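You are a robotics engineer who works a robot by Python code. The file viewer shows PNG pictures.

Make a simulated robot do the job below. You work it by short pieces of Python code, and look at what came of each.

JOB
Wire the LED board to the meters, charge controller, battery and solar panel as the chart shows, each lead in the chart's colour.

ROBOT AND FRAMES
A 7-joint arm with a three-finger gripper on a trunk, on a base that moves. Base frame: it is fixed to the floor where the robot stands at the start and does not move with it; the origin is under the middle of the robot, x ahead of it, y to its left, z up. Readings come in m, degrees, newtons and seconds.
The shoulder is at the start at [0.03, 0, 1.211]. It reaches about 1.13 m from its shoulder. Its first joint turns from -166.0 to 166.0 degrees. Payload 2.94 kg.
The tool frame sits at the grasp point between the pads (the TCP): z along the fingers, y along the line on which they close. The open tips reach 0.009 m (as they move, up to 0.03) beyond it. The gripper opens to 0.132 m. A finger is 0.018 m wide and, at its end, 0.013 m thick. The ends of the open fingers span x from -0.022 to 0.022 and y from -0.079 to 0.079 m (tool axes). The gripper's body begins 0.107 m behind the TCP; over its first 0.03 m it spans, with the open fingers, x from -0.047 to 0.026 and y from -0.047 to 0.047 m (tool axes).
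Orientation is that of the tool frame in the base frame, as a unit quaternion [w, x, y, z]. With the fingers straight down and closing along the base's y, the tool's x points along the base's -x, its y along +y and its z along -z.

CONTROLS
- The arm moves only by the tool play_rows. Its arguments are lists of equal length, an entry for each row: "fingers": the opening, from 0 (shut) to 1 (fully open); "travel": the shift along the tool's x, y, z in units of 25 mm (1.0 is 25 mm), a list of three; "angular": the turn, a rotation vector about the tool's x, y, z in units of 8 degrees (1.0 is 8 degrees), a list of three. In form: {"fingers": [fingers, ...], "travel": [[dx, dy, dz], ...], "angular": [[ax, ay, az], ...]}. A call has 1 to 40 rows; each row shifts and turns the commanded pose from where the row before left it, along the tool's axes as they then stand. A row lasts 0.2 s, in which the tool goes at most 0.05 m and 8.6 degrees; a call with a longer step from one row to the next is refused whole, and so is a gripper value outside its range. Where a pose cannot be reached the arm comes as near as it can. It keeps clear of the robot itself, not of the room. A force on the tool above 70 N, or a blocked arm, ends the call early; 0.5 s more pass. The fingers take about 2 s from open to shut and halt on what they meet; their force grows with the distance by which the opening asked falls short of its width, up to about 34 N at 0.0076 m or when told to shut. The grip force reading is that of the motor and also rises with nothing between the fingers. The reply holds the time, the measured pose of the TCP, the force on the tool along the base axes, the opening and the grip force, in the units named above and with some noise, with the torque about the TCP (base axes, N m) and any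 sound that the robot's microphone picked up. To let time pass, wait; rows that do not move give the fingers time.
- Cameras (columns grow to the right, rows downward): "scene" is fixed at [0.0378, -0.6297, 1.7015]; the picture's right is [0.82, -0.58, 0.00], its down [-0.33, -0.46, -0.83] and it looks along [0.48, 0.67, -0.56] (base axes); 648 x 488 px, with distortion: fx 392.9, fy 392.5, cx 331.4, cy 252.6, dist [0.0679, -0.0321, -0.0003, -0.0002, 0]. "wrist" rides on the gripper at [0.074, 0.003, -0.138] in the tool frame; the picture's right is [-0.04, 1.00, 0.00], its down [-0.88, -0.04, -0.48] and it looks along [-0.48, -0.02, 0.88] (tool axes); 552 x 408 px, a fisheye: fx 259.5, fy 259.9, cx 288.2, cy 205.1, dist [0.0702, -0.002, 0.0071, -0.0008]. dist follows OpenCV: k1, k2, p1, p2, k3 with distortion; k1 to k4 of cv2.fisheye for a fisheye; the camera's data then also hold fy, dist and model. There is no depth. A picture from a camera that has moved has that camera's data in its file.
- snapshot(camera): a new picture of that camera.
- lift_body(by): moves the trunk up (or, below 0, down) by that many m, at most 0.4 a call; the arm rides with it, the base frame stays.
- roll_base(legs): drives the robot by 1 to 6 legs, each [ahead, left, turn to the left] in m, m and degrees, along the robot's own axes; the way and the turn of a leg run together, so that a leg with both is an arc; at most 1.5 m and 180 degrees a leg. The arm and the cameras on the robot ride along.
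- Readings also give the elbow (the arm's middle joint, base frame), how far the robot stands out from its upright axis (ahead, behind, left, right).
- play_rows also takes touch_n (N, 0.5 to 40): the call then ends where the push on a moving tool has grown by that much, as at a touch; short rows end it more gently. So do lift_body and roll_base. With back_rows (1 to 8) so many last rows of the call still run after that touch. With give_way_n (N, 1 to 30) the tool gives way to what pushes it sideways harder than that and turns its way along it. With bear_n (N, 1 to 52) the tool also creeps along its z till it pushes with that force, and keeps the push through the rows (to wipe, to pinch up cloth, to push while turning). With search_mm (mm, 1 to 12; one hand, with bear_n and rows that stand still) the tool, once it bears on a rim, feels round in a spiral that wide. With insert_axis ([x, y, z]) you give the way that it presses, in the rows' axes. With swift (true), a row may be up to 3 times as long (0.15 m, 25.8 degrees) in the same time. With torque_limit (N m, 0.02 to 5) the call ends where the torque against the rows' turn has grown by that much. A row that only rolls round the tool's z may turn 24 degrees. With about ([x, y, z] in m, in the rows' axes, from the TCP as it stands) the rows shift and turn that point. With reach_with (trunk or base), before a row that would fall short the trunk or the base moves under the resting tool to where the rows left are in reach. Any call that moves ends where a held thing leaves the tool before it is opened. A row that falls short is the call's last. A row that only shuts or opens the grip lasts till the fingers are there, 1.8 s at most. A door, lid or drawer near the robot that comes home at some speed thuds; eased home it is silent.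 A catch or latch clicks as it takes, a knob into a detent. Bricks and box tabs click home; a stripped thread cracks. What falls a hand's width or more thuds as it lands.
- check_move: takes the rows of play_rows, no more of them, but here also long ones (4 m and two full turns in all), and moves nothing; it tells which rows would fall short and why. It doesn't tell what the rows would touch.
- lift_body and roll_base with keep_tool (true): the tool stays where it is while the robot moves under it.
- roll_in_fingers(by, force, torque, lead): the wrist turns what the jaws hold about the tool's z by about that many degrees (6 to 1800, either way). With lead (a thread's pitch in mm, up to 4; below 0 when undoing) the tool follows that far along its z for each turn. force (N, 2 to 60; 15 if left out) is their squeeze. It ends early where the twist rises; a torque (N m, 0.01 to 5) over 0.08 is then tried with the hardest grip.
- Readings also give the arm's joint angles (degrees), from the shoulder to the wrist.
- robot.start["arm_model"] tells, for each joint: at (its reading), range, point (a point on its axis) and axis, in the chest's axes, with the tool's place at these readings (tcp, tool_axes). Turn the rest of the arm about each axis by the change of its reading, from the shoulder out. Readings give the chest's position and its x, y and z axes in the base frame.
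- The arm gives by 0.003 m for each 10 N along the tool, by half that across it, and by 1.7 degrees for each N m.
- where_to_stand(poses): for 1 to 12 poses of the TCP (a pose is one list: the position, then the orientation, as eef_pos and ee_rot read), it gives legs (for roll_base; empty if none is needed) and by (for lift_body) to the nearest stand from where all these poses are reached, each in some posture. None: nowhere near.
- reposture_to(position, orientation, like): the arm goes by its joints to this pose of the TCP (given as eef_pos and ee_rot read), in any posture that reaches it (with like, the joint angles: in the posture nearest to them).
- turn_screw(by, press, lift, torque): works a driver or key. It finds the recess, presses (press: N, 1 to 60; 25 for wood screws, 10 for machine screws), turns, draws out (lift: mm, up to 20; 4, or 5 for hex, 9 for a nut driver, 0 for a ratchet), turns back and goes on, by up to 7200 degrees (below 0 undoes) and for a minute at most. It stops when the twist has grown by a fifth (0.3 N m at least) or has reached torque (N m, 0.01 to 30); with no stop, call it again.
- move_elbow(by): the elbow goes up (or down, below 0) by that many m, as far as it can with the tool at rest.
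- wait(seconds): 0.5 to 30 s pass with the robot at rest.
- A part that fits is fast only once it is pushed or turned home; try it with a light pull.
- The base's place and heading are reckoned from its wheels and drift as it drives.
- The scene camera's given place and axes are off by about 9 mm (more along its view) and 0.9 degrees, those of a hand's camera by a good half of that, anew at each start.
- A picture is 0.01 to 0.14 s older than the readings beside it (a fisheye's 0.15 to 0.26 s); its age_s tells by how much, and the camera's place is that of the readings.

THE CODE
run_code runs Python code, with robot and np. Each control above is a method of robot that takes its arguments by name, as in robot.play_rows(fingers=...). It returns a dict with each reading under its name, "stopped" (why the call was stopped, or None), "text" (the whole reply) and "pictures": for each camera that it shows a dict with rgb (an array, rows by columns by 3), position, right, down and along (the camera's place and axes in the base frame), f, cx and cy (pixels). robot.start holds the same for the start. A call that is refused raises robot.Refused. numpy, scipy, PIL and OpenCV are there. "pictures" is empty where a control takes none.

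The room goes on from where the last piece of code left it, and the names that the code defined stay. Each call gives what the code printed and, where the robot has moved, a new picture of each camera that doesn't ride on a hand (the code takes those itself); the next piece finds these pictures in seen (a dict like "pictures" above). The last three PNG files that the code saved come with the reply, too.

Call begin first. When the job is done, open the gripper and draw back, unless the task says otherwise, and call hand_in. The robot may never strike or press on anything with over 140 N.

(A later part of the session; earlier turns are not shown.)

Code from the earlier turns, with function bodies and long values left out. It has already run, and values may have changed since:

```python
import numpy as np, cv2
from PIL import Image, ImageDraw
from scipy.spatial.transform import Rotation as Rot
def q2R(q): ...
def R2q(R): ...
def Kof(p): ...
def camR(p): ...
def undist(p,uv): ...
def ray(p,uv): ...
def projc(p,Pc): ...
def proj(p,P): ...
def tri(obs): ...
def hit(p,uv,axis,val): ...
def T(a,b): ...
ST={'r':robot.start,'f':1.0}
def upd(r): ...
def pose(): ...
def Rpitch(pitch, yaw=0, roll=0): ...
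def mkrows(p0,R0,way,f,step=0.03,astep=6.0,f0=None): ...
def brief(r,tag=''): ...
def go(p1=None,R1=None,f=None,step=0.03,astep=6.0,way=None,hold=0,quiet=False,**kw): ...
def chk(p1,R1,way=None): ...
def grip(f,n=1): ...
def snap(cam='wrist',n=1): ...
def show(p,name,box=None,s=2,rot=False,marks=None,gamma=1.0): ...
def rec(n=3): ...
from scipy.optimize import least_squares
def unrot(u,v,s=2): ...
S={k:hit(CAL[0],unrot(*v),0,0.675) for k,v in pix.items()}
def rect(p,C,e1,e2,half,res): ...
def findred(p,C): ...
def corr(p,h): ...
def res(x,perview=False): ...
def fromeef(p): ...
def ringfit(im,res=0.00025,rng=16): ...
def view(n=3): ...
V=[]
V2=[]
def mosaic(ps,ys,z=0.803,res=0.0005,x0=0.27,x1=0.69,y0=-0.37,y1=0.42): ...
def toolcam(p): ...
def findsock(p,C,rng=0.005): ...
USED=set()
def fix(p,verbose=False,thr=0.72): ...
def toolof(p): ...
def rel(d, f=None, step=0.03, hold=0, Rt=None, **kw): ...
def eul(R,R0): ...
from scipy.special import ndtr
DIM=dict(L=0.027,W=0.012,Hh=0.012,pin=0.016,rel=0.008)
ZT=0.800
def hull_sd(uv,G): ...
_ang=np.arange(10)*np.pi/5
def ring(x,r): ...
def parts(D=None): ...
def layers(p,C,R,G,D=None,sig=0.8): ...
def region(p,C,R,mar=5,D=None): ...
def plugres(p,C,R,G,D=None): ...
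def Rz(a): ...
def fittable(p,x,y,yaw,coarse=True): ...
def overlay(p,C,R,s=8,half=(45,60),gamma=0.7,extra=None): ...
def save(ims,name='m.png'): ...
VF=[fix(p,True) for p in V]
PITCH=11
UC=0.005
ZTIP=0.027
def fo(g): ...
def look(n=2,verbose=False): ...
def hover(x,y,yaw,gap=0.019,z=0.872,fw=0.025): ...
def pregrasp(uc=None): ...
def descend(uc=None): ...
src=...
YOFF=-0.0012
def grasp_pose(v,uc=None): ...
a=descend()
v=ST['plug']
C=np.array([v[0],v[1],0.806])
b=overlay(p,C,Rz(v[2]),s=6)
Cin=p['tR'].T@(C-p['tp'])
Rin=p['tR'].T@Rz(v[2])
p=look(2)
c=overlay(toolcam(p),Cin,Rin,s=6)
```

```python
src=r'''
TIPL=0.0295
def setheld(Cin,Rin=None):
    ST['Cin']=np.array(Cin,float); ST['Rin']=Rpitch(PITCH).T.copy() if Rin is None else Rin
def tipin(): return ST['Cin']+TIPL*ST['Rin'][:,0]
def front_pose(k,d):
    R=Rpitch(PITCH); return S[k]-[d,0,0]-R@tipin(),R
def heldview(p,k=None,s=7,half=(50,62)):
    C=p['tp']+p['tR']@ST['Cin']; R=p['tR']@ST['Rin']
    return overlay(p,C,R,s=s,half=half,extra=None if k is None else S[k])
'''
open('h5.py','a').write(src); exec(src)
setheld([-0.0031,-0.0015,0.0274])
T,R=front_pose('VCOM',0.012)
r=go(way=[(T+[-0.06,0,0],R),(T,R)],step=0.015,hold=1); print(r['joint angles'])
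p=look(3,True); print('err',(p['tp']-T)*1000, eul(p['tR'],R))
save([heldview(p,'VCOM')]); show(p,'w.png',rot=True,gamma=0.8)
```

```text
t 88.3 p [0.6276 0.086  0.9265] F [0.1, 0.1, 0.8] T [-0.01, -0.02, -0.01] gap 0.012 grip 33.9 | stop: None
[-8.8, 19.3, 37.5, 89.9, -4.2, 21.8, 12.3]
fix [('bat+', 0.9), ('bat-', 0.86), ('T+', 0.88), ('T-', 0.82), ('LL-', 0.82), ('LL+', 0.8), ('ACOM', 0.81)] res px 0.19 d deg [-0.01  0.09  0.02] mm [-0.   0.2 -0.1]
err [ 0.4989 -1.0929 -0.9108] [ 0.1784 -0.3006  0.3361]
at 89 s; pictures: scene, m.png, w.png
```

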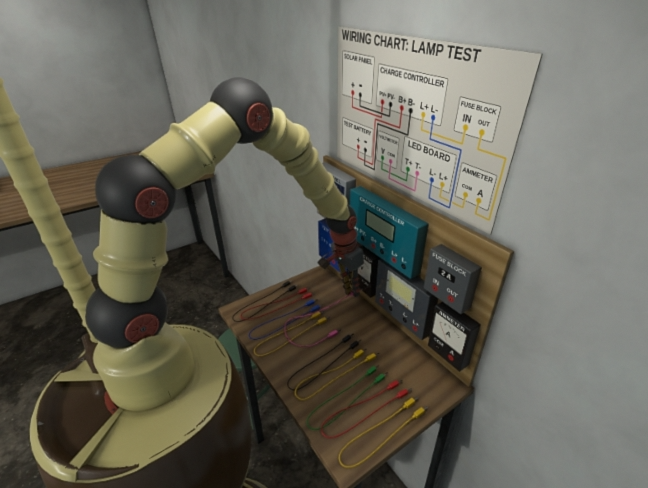

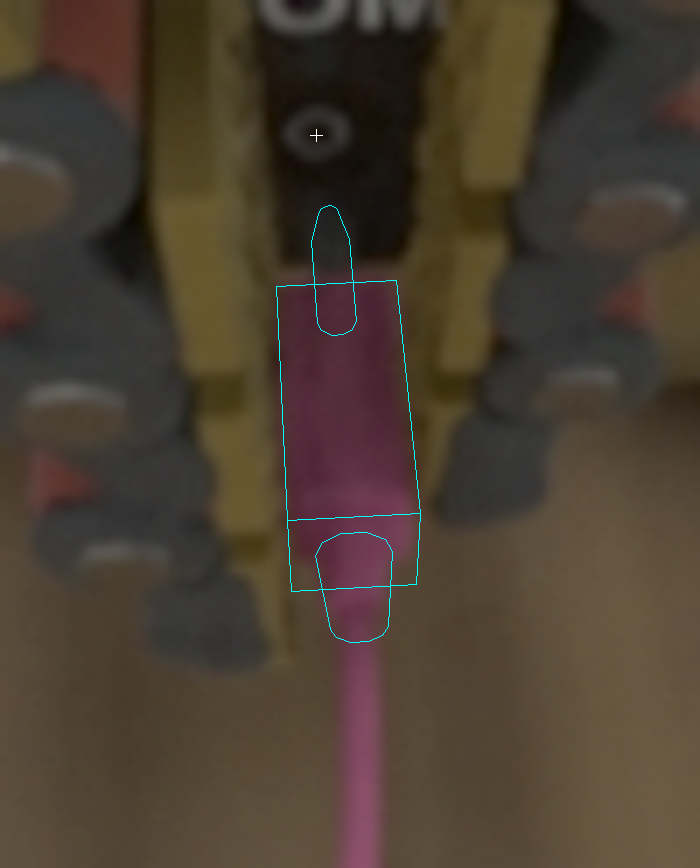

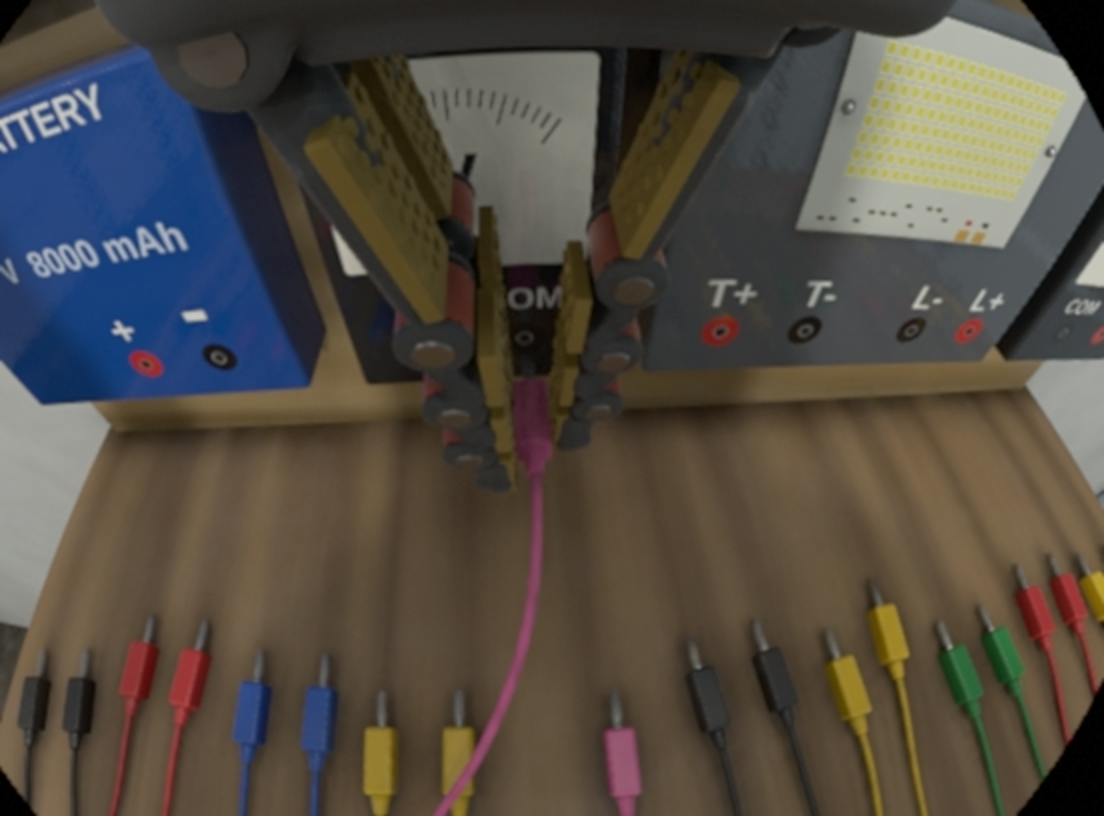

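```python
setheld([-0.0046,-0.0015,0.0277])
T,R=front_pose('VCOM',0.004)
rel(T-p['tp'],Rt=R@p['tR'].T@pose()[1],step=0.004,hold=1)
p=look(3,True); print('err',(p['tp']-T)*1000, eul(p['tR'],R)); a=heldview(p,'VCOM')
e=T-p['tp']
r=rel([0.002,e[1],e[2]],step=0.002)
r=rel([0.010,0,0],step=0.0008,touch_n=4)
r=upd(robot.wait(seconds=1)); brief(r)
p=look(3,True); T0,_=front_pose('VCOM',0);print('depth',(p['tp']-T0)*1000); b=heldview(p,'VCOM')
save([a,b])
```

```text
t 89.7 p [0.6338 0.0877 0.9265] F [0.1, 0.0, -0.3] T [-0.01, -0.01, 0.01] gap 0.012 grip 33.8 | stop: None
fix [('bat+', 0.89), ('bat-', 0.88), ('T+', 0.89), ('T-', 0.8), ('LL-', 0.81), ('LL+', 0.81), ('ACOM', 0.86)] res px 0.21 d deg [-0.02  0.06 -0.  ] mm [-1.2  0.2 -0.3]
err [ 0.0496 -0.0685  0.3046] [ 0.2112  0.0775 -0.1842]
 t 90.9 p [0.6354 0.0857 0.927 ] F [0.0, 0.3, -0.2] T [0.01, -0.01, -0.01] gap 0.012 grip 34.3 | stop: None
 t 93.7 p [0.6435 0.0858 0.9254] F [0.4, 0.8, -1.4] T [-0.01, 0.0, 0.05] gap 0.012 grip 33.9 | stop: stopped in row 11: the force on the tool changed by as much as was asked; the commanded pose now lies on the row's line, as far along as the tool got
 t 94.7 p [0.642  0.0872 0.9271] F [-1.6, 2.2, -2.8] T [0.05, 0.14, 0.08] gap 0.012 grip 33.7 | stop: None
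fix [('bat+', 0.89), ('bat-', 0.88), ('T+', 0.89), ('T-', 0.8), ('LL-', 0.81), ('LL+', 0.78), ('ACOM', 0.78)] res px 0.26 d deg [-0.04  0.1  -0.01] mm [0.5 0.5 0.6]
depth [ 3.8056 -0.1818 -0.0855]
at 95 s; pictures: scene, m.png
```

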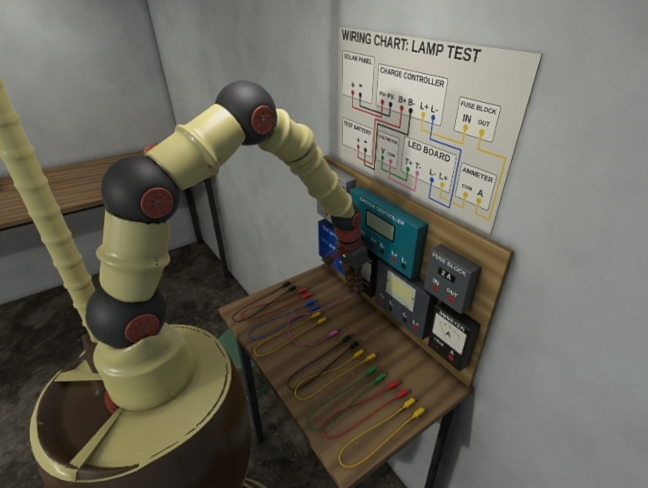

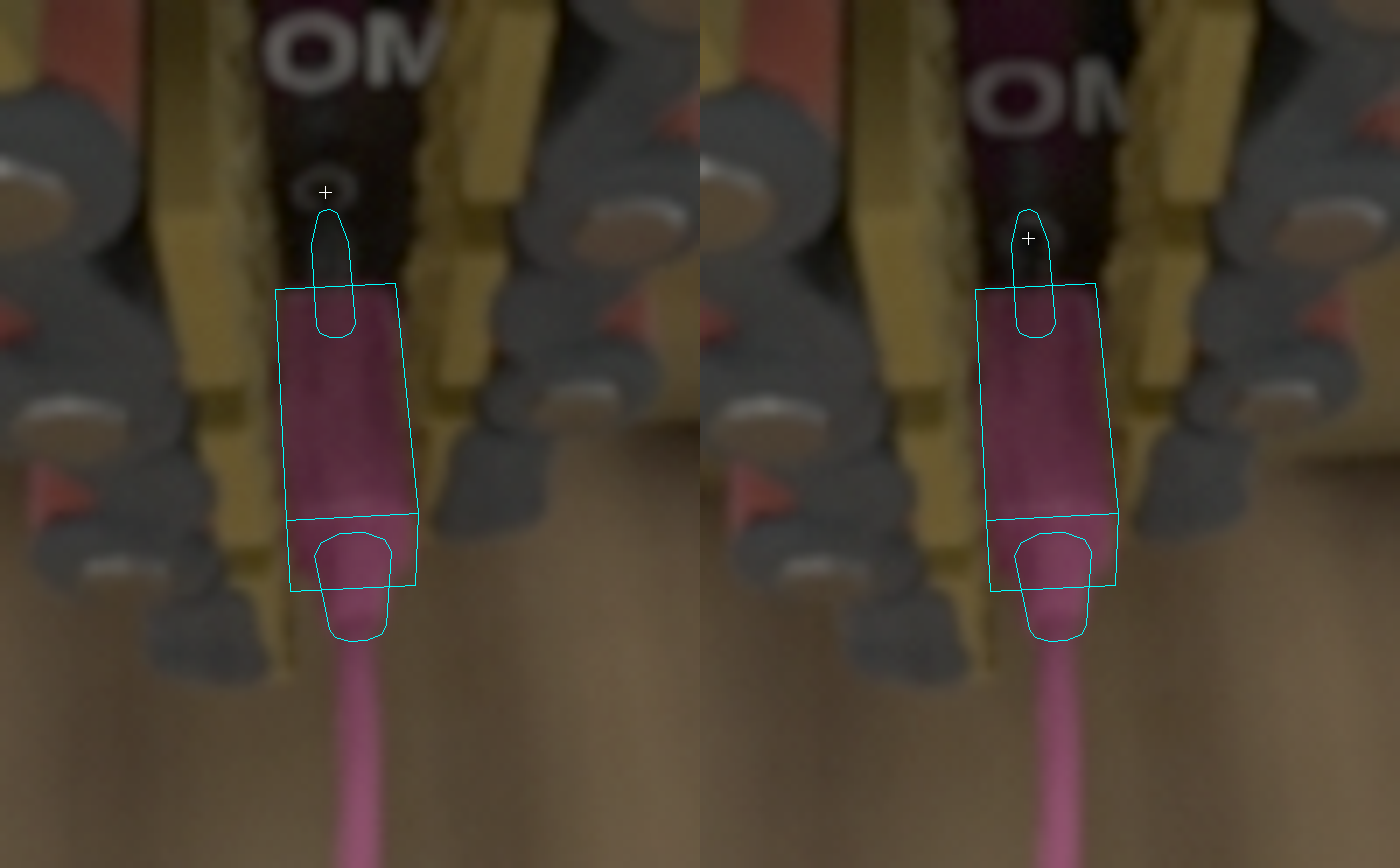

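```python
def force(t=0.6):
    r=upd(robot.wait(seconds=t)); return np.array(r['ft_force']),np.array(r['wrist_torque'])
F=np.array([-1.6,2.2,-2.8]); cum=np.zeros(3)
for i in range(6):
    d=np.array([0.001,np.clip(F[1]*0.00012,-.0005,.0005),np.clip(F[2]*0.00018,-.0006,.0006)]); cum+=d
    r=rel(d,quiet=True); F,Tq=force(1.0); print((cum*1000).round(1),F,Tq,ST['r']['eef_pos'],[l for l in r['text'].split('\n') if 'sound' in l or 'click' in l])
    if F[0]<-14: break
p=look(3,True); print('depth',(p['tp']-T0)*1000); b=heldview(p,'VCOM')
save([b]); show(snap('scene',3),'s.png',(300,200,420,330),9,gamma=0.7)
```

```text
[ 1.   0.3 -0.5] [-2.2  2.5 -2.3] [0.09 0.15 0.09] [0.6422, 0.0872, 0.9272] []
[ 2.   0.6 -0.9] [-3.5 -0.6 -1.1] [0.   0.07 0.  ] [0.643, 0.0875, 0.9263] []
[ 3.   0.5 -1.1] [-4.2  1.5 -0.6] [0.03 0.11 0.07] [0.6431, 0.0881, 0.9259] []
[ 4.   0.7 -1.2] [-2.3 -0.4 -0.8] [-0.02  0.12 -0.01] [0.6446, 0.0873, 0.9252] []
[ 5.   0.6 -1.4] [-2.5 -1.  -0.9] [-0.02  0.1  -0.04] [0.6467, 0.0878, 0.9264] []
[ 6.   0.5 -1.5] [-4.2 -0.8  0.7] [-0.01  0.09 -0.05] [0.6469, 0.0862, 0.9251] []
fix [('bat+', 0.89), ('bat-', 0.89), ('T+', 0.89), ('T-', 0.79), ('LL-', 0.79), ('LL+', 0.78), ('ACOM', 0.79)] res px 0.26 d deg [0.04 0.07 0.01] mm [ 0.2 -0.4 -0.8]
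depth [ 9.855   0.1184 -0.2737]
at 104 s; pictures: scene, m.png, s.png
```

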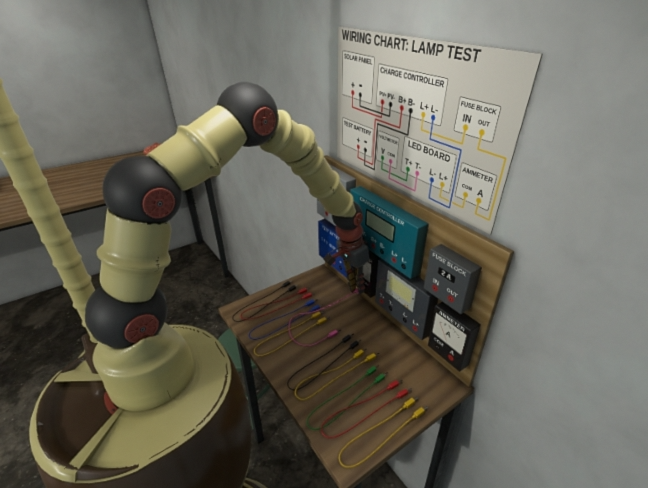

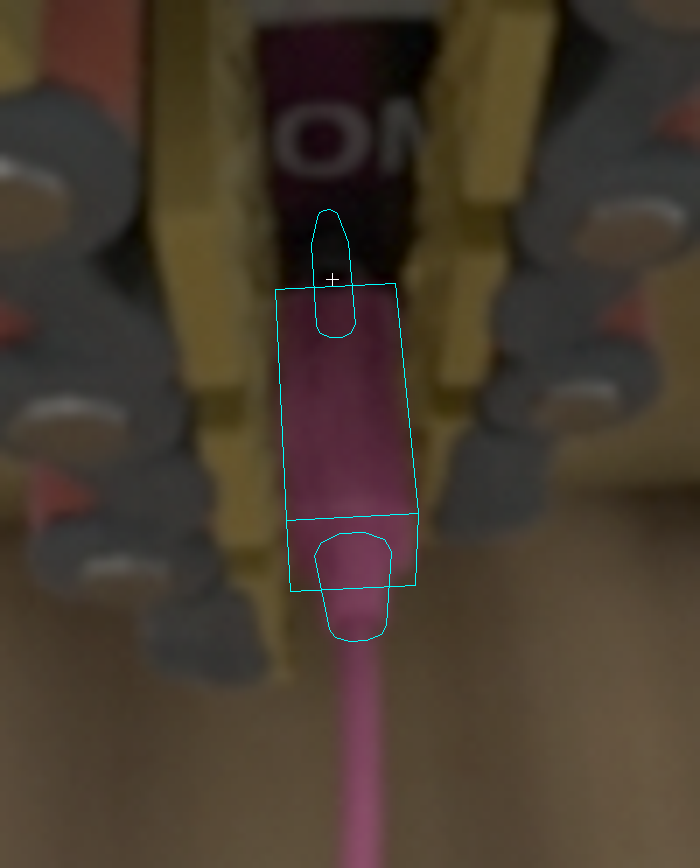

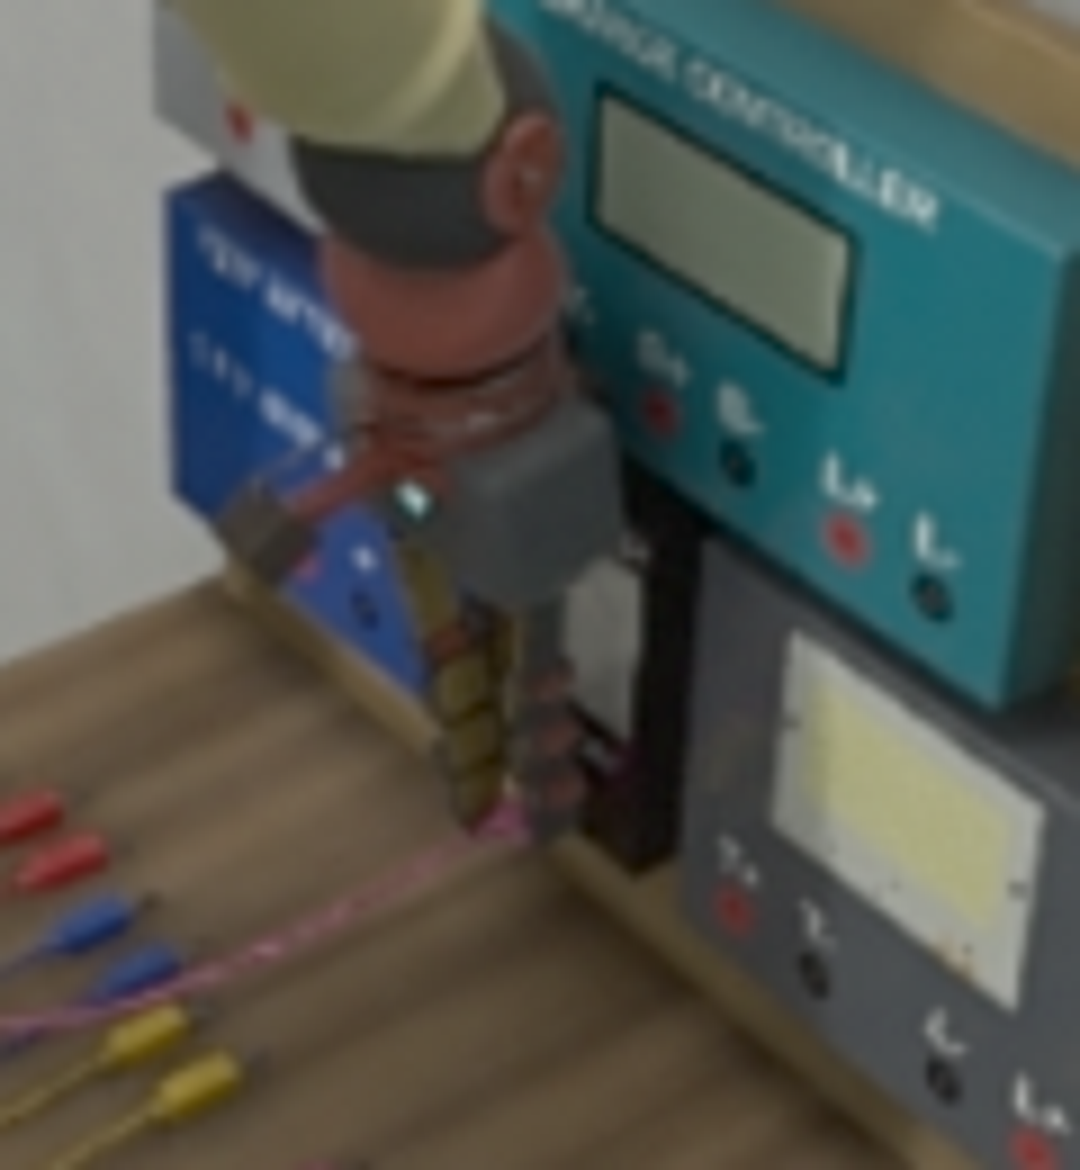

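```python
for i in range(6):
    d=np.array([0.001,np.clip(F[1]*0.00008,-.0005,.0005),np.clip(F[2]*0.0001,-.0006,.0006)]); cum+=d
    r=rel(d,quiet=True); F,Tq=force(1.0); print((cum*1000).round(1),F,Tq,ST['r']['eef_pos'],set(r.keys())-set(robot.start.keys()))
    if F[0]<-10: break
p=look(3,True); print('depth',(p['tp']-T0)*1000); b=heldview(p,'VCOM')
save([b])
```

```text
[ 7.   0.4 -1.5] [-5.7 -1.2  0.1] [-0.01  0.11 -0.05] [0.6472, 0.0862, 0.9251] {"joints allow a turn about the tool's z of"}
[ 8.   0.3 -1.5] [-6.7 -0.1  0.6] [0.   0.16 0.03] [0.6484, 0.0864, 0.9261] {"joints allow a turn about the tool's z of"}
[ 9.   0.3 -1.4] [-8.4 -2.   1.4] [-0.04  0.11 -0.04] [0.6488, 0.0865, 0.9262] {"joints allow a turn about the tool's z of"}
[10.   0.2 -1.3] [-9.   0.   2.6] [0.   0.14 0.  ] [0.6491, 0.0874, 0.9258] {"joints allow a turn about the tool's z of"}
[11.   0.2 -1. ] [-10.2  -0.4   2.2] [-0.05  0.15  0.04] [0.6491, 0.0874, 0.9258] {"joints allow a turn about the tool's z of"}
fix [('bat+', 0.88), ('bat-', 0.87), ('T+', 0.89), ('T-', 0.8), ('LL-', 0.79), ('LL+', 0.76), ('ACOM', 0.79)] res px 0.24 d deg [-0.04  0.1  -0.  ] mm [0.  0.5 0. ]
depth [11.4952  0.0173 -0.1673]
at 112 s; pictures: scene, m.png
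```

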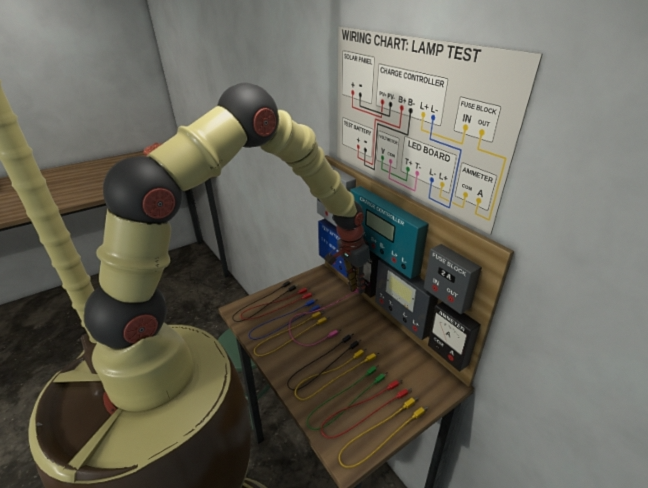

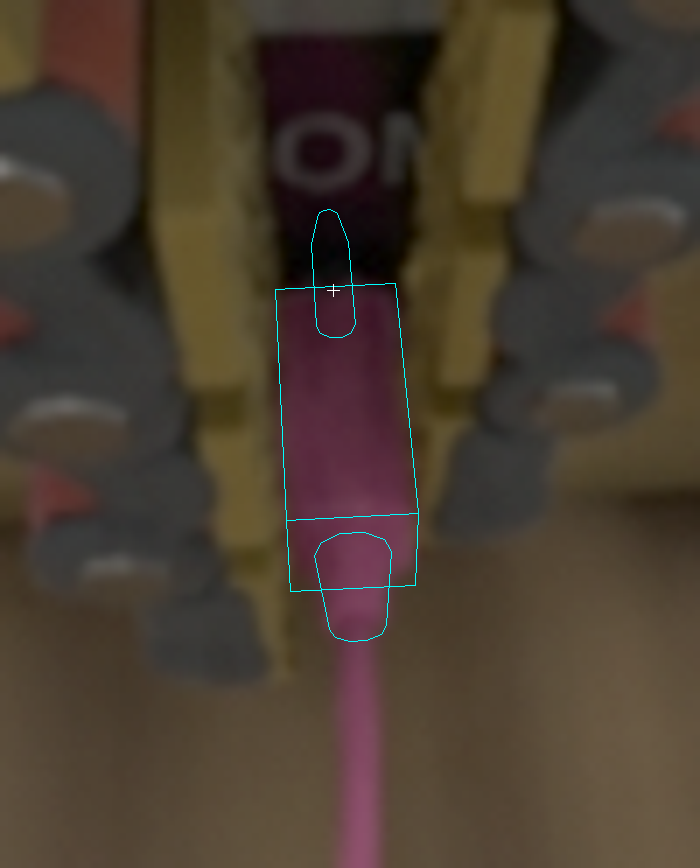

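```python
r=rel([-0.0045,0,0],step=0.002); print(force(1))
grip(fo(0.017),2)
r=rel([-0.007,0,-0.002],step=0.003)
p=look(3,True); print('depth',(p['tp']-T0)*1000)
Cw=S['VCOM']+[-0.0295+0.0113,0,0]; a=overlay(p,Cw,np.eye(3),s=7,half=(50,62))
grip(0,2); print(force(1))
p=look(3,True); b=overlay(p,Cw,np.eye(3),s=7,half=(50,62)); print('depth',(p['tp']-T0)*1000)
save([a,b])
```

```text
t 112.3 p [0.649  0.0873 0.9257] F [-2.0, 2.0, -3.3] T [0.1, 0.11, 0.07] gap 0.012 grip 33.7 | stop: None
(array([-0.5,  3.2, -4.2]), array([0.07, 0.16, 0.1 ]))
grip t 115.2 p [0.6491 0.087  0.9263] F [-3.2, -0.4, 0.0] T [-0.04, 0.03, -0.01] gap 0.0166 grip 0.1 | stop: None
 t 116.1 p [0.6406 0.087  0.9239] F [0.1, 0.5, 0.8] T [0.0, -0.01, 0.0] gap 0.0172 grip 0.2 | stop: None
fix [('bat+', 0.88), ('bat-', 0.87), ('T+', 0.89), ('T-', 0.8), ('LL-', 0.82), ('LL+', 0.77), ('ACOM', 0.82)] res px 0.4 d deg [-0.08  0.06 -0.04] mm [-0.   1.  -0.2]
depth [ 4.0511 -0.886  -2.1158]
grip t 118.0 p [0.6412 0.0876 0.9249] F [-0.7, 1.8, 0.5] T [0.02, 0.03, 0.1] gap 0.012 grip 33.9 | stop: None
(array([-1.4,  2.8, -0.3]), array([0.04, 0.  , 0.11]))
fix [('bat+', 0.87), ('bat-', 0.88), ('T+', 0.89), ('T-', 0.8), ('LL-', 0.83), ('LL+', 0.78), ('ACOM', 0.79)] res px 0.24 d deg [ 0.03  0.17 -0.08] mm [-1.9 -0.2 -0.1]
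depth [ 3.5242 -0.4886 -1.6417]
at 120 s; pictures: scene, m.png
```

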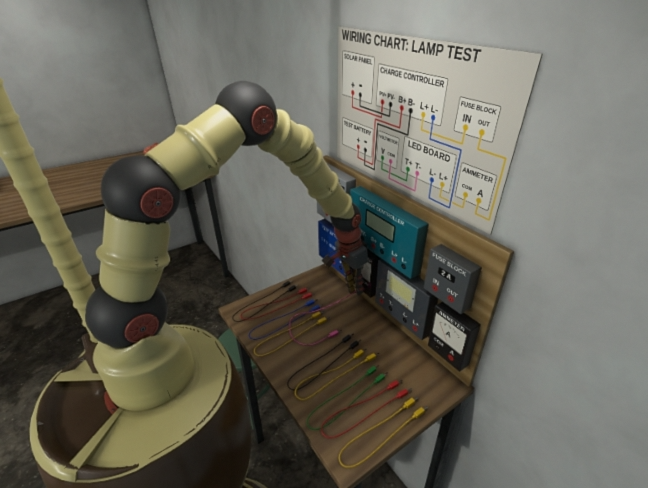

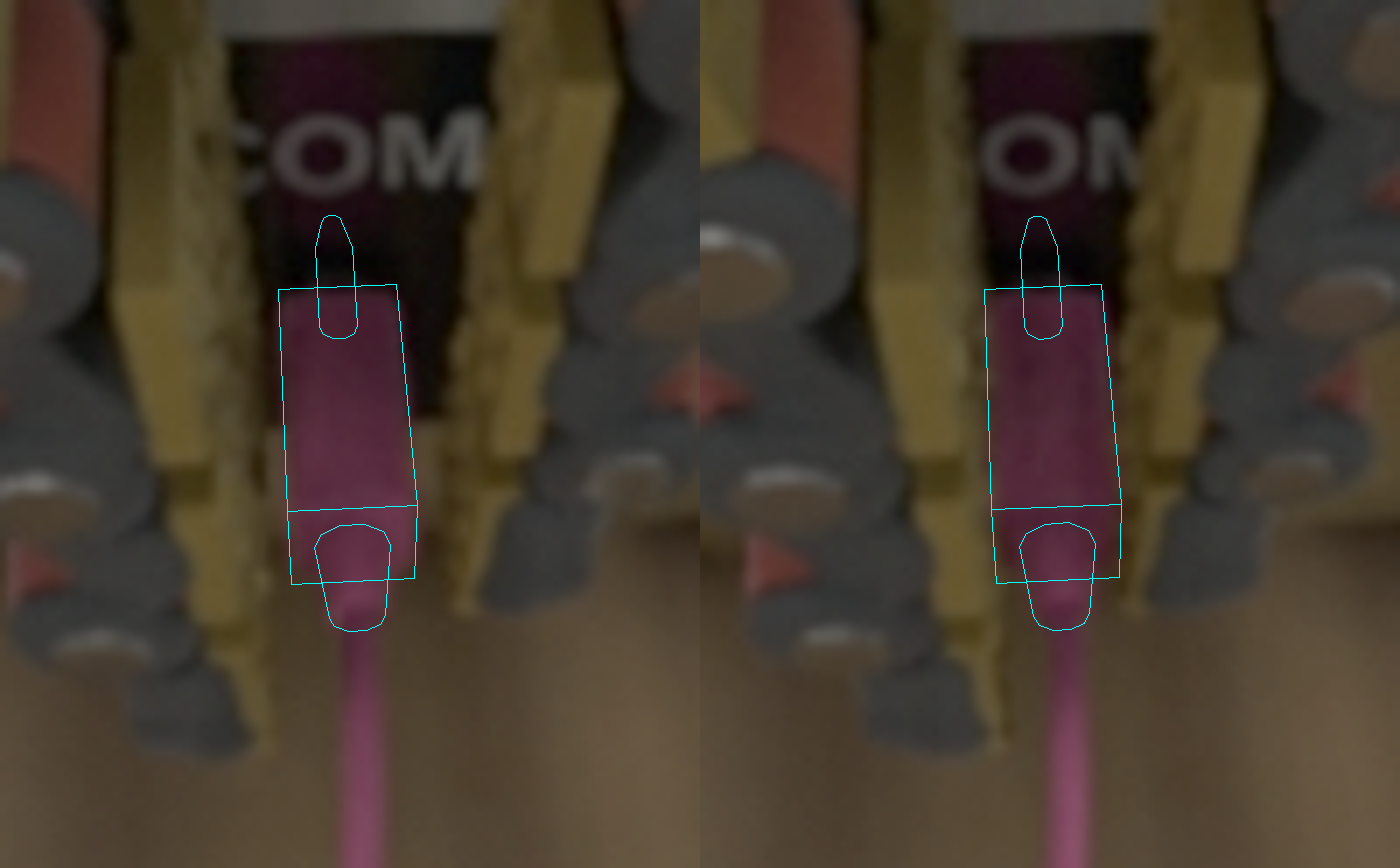

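```python
F=np.array([-1.4,2.8,-0.3]); cum=np.zeros(3); Tg=p['tp'].copy()
for i in range(12):
    d=np.array([0.0015,np.clip(F[1]*0.0001,-.0005,.0005),np.clip(F[2]*0.0001,-.0006,.0006)]); cum+=d
    r=rel(d,quiet=True); ex=set(r.keys())-set(robot.start.keys()); F,Tq=force(1.0); print((cum*1000).round(1),F,Tq,ST['r']['eef_pos'],ex)
    if len(ex)>1: print(r['text'])
    if F[0]<-15: break
p=look(3,True); print('moved',(p['tp']-Tg)*1000)
Cw=S['VCOM']+[-0.014,0,0]; a=overlay(p,Cw,np.eye(3),s=7,half=(50,62)); save([a])
```

```text
[ 1.5  0.3 -0. ] [-5.2  0.5  1.4] [0.02 0.1  0.06] [0.6413, 0.0877, 0.925] {"joints allow a turn about the tool's z of"}
[3.  0.3 0.1] [-9.7  0.9  1.6] [0.05 0.12 0.02] [0.6424, 0.0873, 0.9253] {"joints allow a turn about the tool's z of"}
[4.5 0.4 0.3] [-7.9  1.6  0. ] [0.01 0.12 0.03] [0.645, 0.088, 0.9252] {"joints allow a turn about the tool's z of"}
[6.  0.6 0.3] [-7.9 -0.3  0.3] [0.01 0.14 0.01] [0.6445, 0.0876, 0.9247] {"joints allow a turn about the tool's z of"}
[7.5 0.6 0.3] [-9.   0.5  2.3] [0.05 0.13 0.05] [0.6457, 0.0878, 0.9249] {"joints allow a turn about the tool's z of"}
[9.  0.6 0.5] [-13.2   0.4   3.7] [0.05 0.14 0.06] [0.6457, 0.0878, 0.925] {"joints allow a turn about the tool's z of"}
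[10.5  0.6  0.9] [-16.7   0.4   4.5] [0.01 0.15 0.06] [0.6458, 0.0878, 0.925] {"joints allow a turn about the tool's z of"}
fix [('bat+', 0.87), ('bat-', 0.87), ('T+', 0.88), ('T-', 0.78), ('LL-', 0.81), ('LL+', 0.77), ('ACOM', 0.82)] res px 0.17 d deg [-0.    0.1   0.08] mm [-1.6  0.1 -0.4]
moved [5.0293 0.3734 0.2272]
at 130 s; pictures: scene, m.png
```

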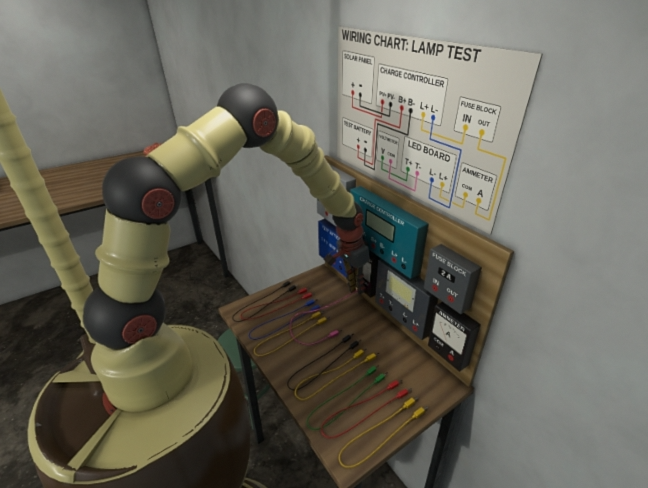

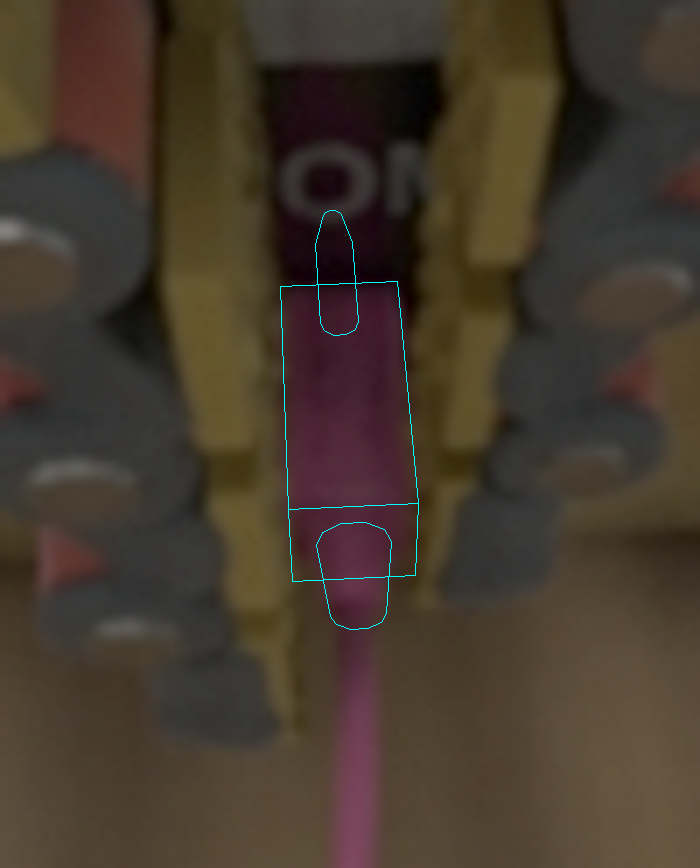

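```python
r=rel([-0.006,0,-0.0008],step=0.002,quiet=True); print(force(1),ST['r']['eef_pos'])
r=rel([-0.0013,0,0],step=0.002,quiet=True); print(force(1),ST['r']['eef_pos'])
p=look(3); print('moved',(p['tp']-Tg)*1000)
r=rel([0.0065,0,0.0005],step=0.002,quiet=True); print(force(1),ST['r']['eef_pos'])
r=rel([-0.0045,0,-0.0005],step=0.002,quiet=True); print(force(1),ST['r']['eef_pos'])
grip(fo(0.02),2)
r=rel([-0.004,0,0.03],step=0.01)
USED.add('VCOM')
p=look(3,True); a=overlay(p,Cw,np.eye(3),s=7,half=(50,62))
r=go([0.58,0.0,0.95],Rpitch(11))
p=look(3,True); b=overlay(p,Cw,np.eye(3),s=7,half=(50,62))
save([a,b]); show(p,'w.png',rot=True,gamma=0.8)
```

```text
(array([-1.9, -0.1, -0.1]), array([0.05, 0.1 , 0.01])) [0.6456, 0.0878, 0.9246]
(array([ 2.9,  0.5, -0.2]), array([0.03, 0.08, 0.03])) [0.6456, 0.0878, 0.9245]
moved [ 4.7114  0.4634 -0.2431]
(array([-11.3,  -1.3,   2.8]), array([-0.05,  0.06, -0.05])) [0.6457, 0.088, 0.9247]
(array([-2.7, -0.9,  1.1]), array([-0.02,  0.07,  0.01])) [0.6456, 0.0879, 0.9245]
grip t 139.0 p [0.6461 0.0881 0.9247] F [0.4, 0.0, 0.0] T [0.01, 0.0, 0.01] gap 0.0197 grip 0.0 | stop: None
 t 140.3 p [0.6431 0.0867 0.9546] F [-0.2, 0.1, 0.5] T [0.01, -0.01, 0.0] gap 0.0197 grip 0.0 | stop: None
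fix [('bat+', 0.88), ('bat-', 0.88), ('T+', 0.86), ('T-', 0.76), ('LL-', 0.75), ('LL+', 0.74), ('ACOM', 0.72), ('A', 0.81)] res px 0.21 d deg [ 0.06  0.08 -0.03] mm [-0.5 -0.5  0.8]
 t 142.0 p [ 0.5793 -0.0015  0.9488] F [-0.5, -0.4, 1.0] T [0.01, -0.04, -0.03] gap 0.0197 grip 0.1 | stop: None
fix [('bat+', 0.88), ('bat-', 0.91), ('V', 0.87), ('T+', 0.89), ('LL-', 0.86), ('LL+', 0.89), ('ACOM', 0.9), ('A', 0.87)] res px 0.17 d deg [ 0.03  0.05 -0.02] mm [-0.9 -0.1  0.5]
at 142 s; pictures: scene, m.png, w.png
```

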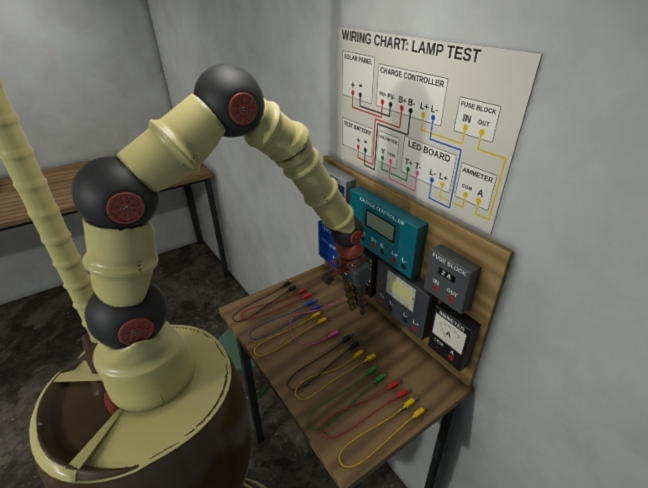

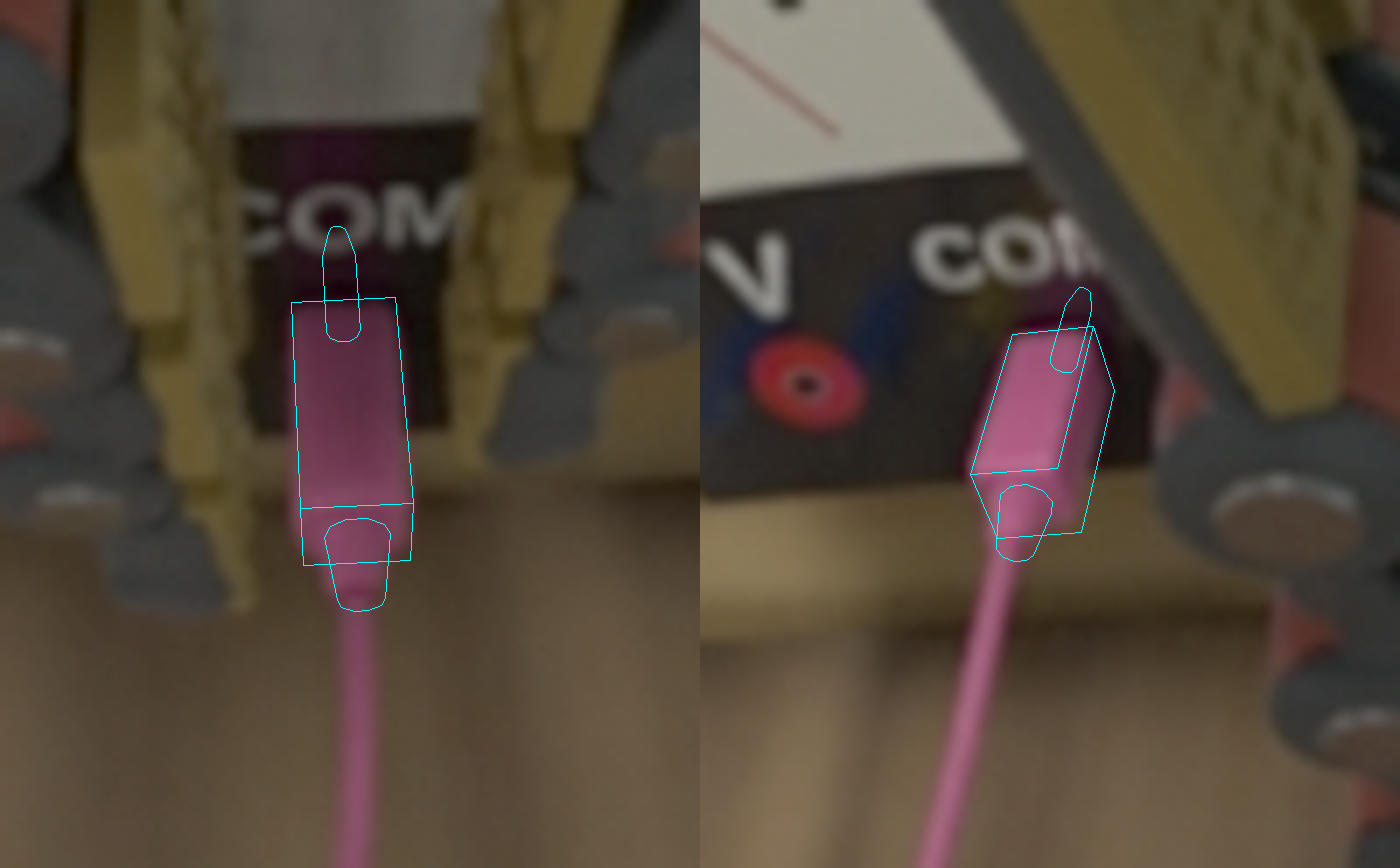

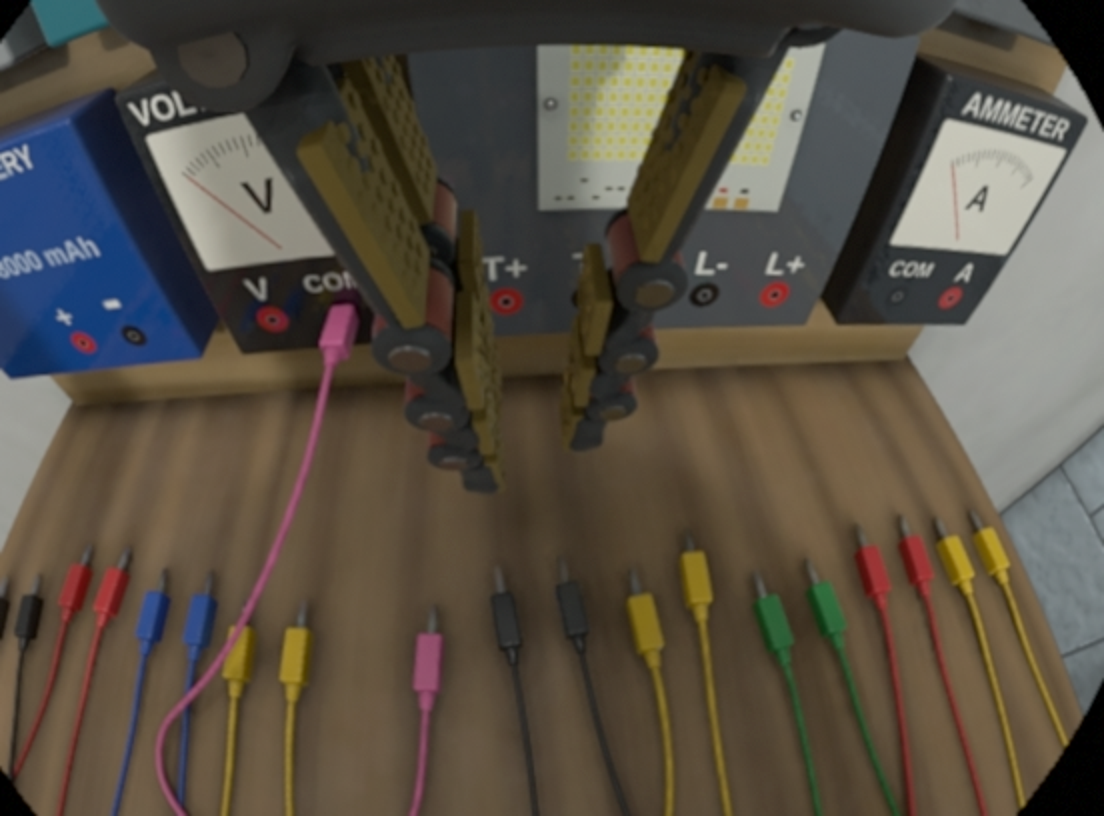

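```python
V2F=[fix(q) for q in V2]
rows=[]
for C,idx in [([0.375,-0.046,0.8016],[1,2,3]),([0.39,0.285,0.8016],[0,1,2])]:
    row=[]
    for i in idx:
        im,_=rect(V2F[i],C,[0,-1,0],[-1,0,0],(0.045,0.075),0.0002); row.append((255*(im/255.)**0.7).astype(np.uint8))
    rows.append(np.hstack(row))
Image.fromarray(np.vstack(rows)).save('m.png')
```

```text
at 142 s; pictures: m.png
```

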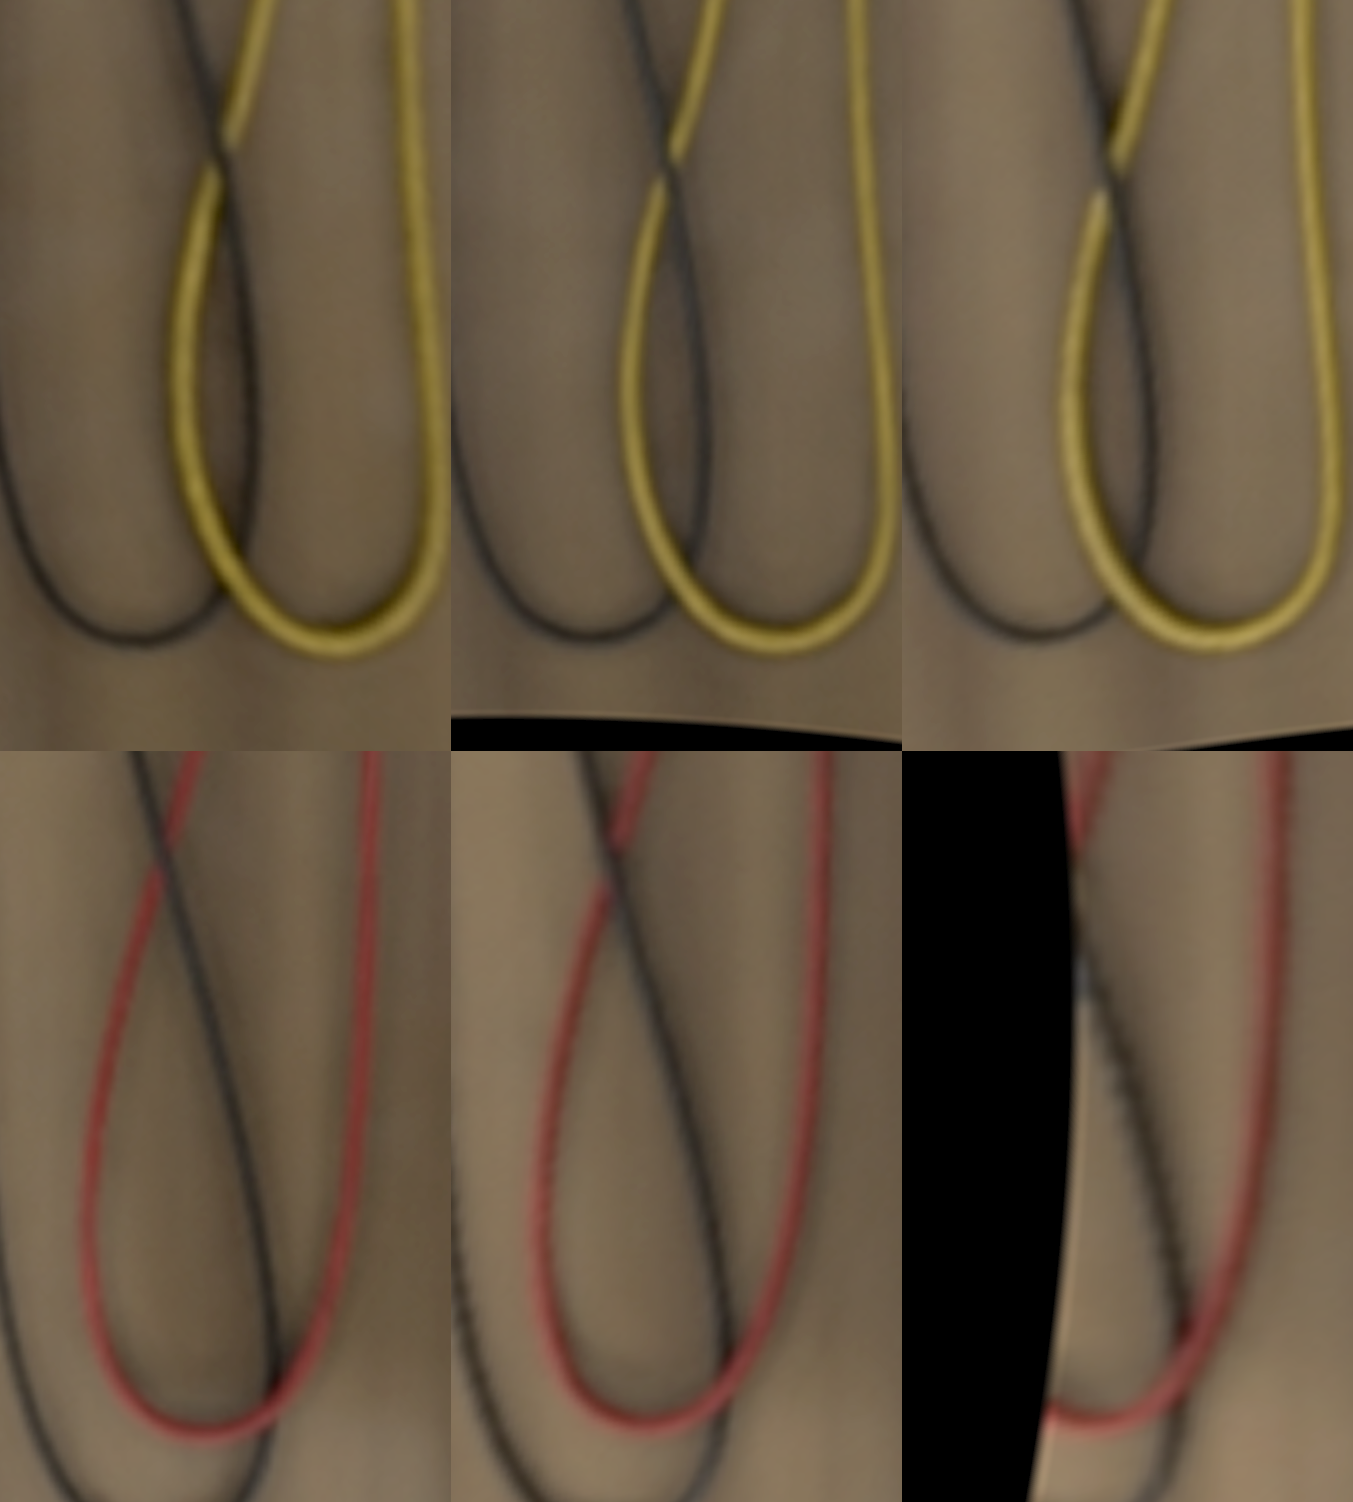

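```python
def survey(ys=(0.26,0.05,-0.17),x=0.47,z=0.96,pitch=-15,name='m.png',s=1):
    ps=[]
    for y in ys:
        r=go([x,y,z],Rpitch(pitch),hold=1,quiet=True,f=fo(0.09))
        if r['stopped']: break
        ps.append(fix(view(3)))
    ST['sv']=ps
    show(mosaic(ps,ys),name,s=s,gamma=0.7); return ps
go([0.52,0.0,0.98],Rpitch(0))
ps=survey(ys=(0.1,))
show(ps[0],'w.png',rot=True,s=2.5,gamma=0.8)
```

```text
t 143.6 p [0.5202 0.0006 0.9804] F [0.3, 0.0, 0.1] T [0.01, 0.02, -0.03] gap 0.0197 grip 0.1 | stop: None
at 146 s; pictures: scene, m.png, w.png
```

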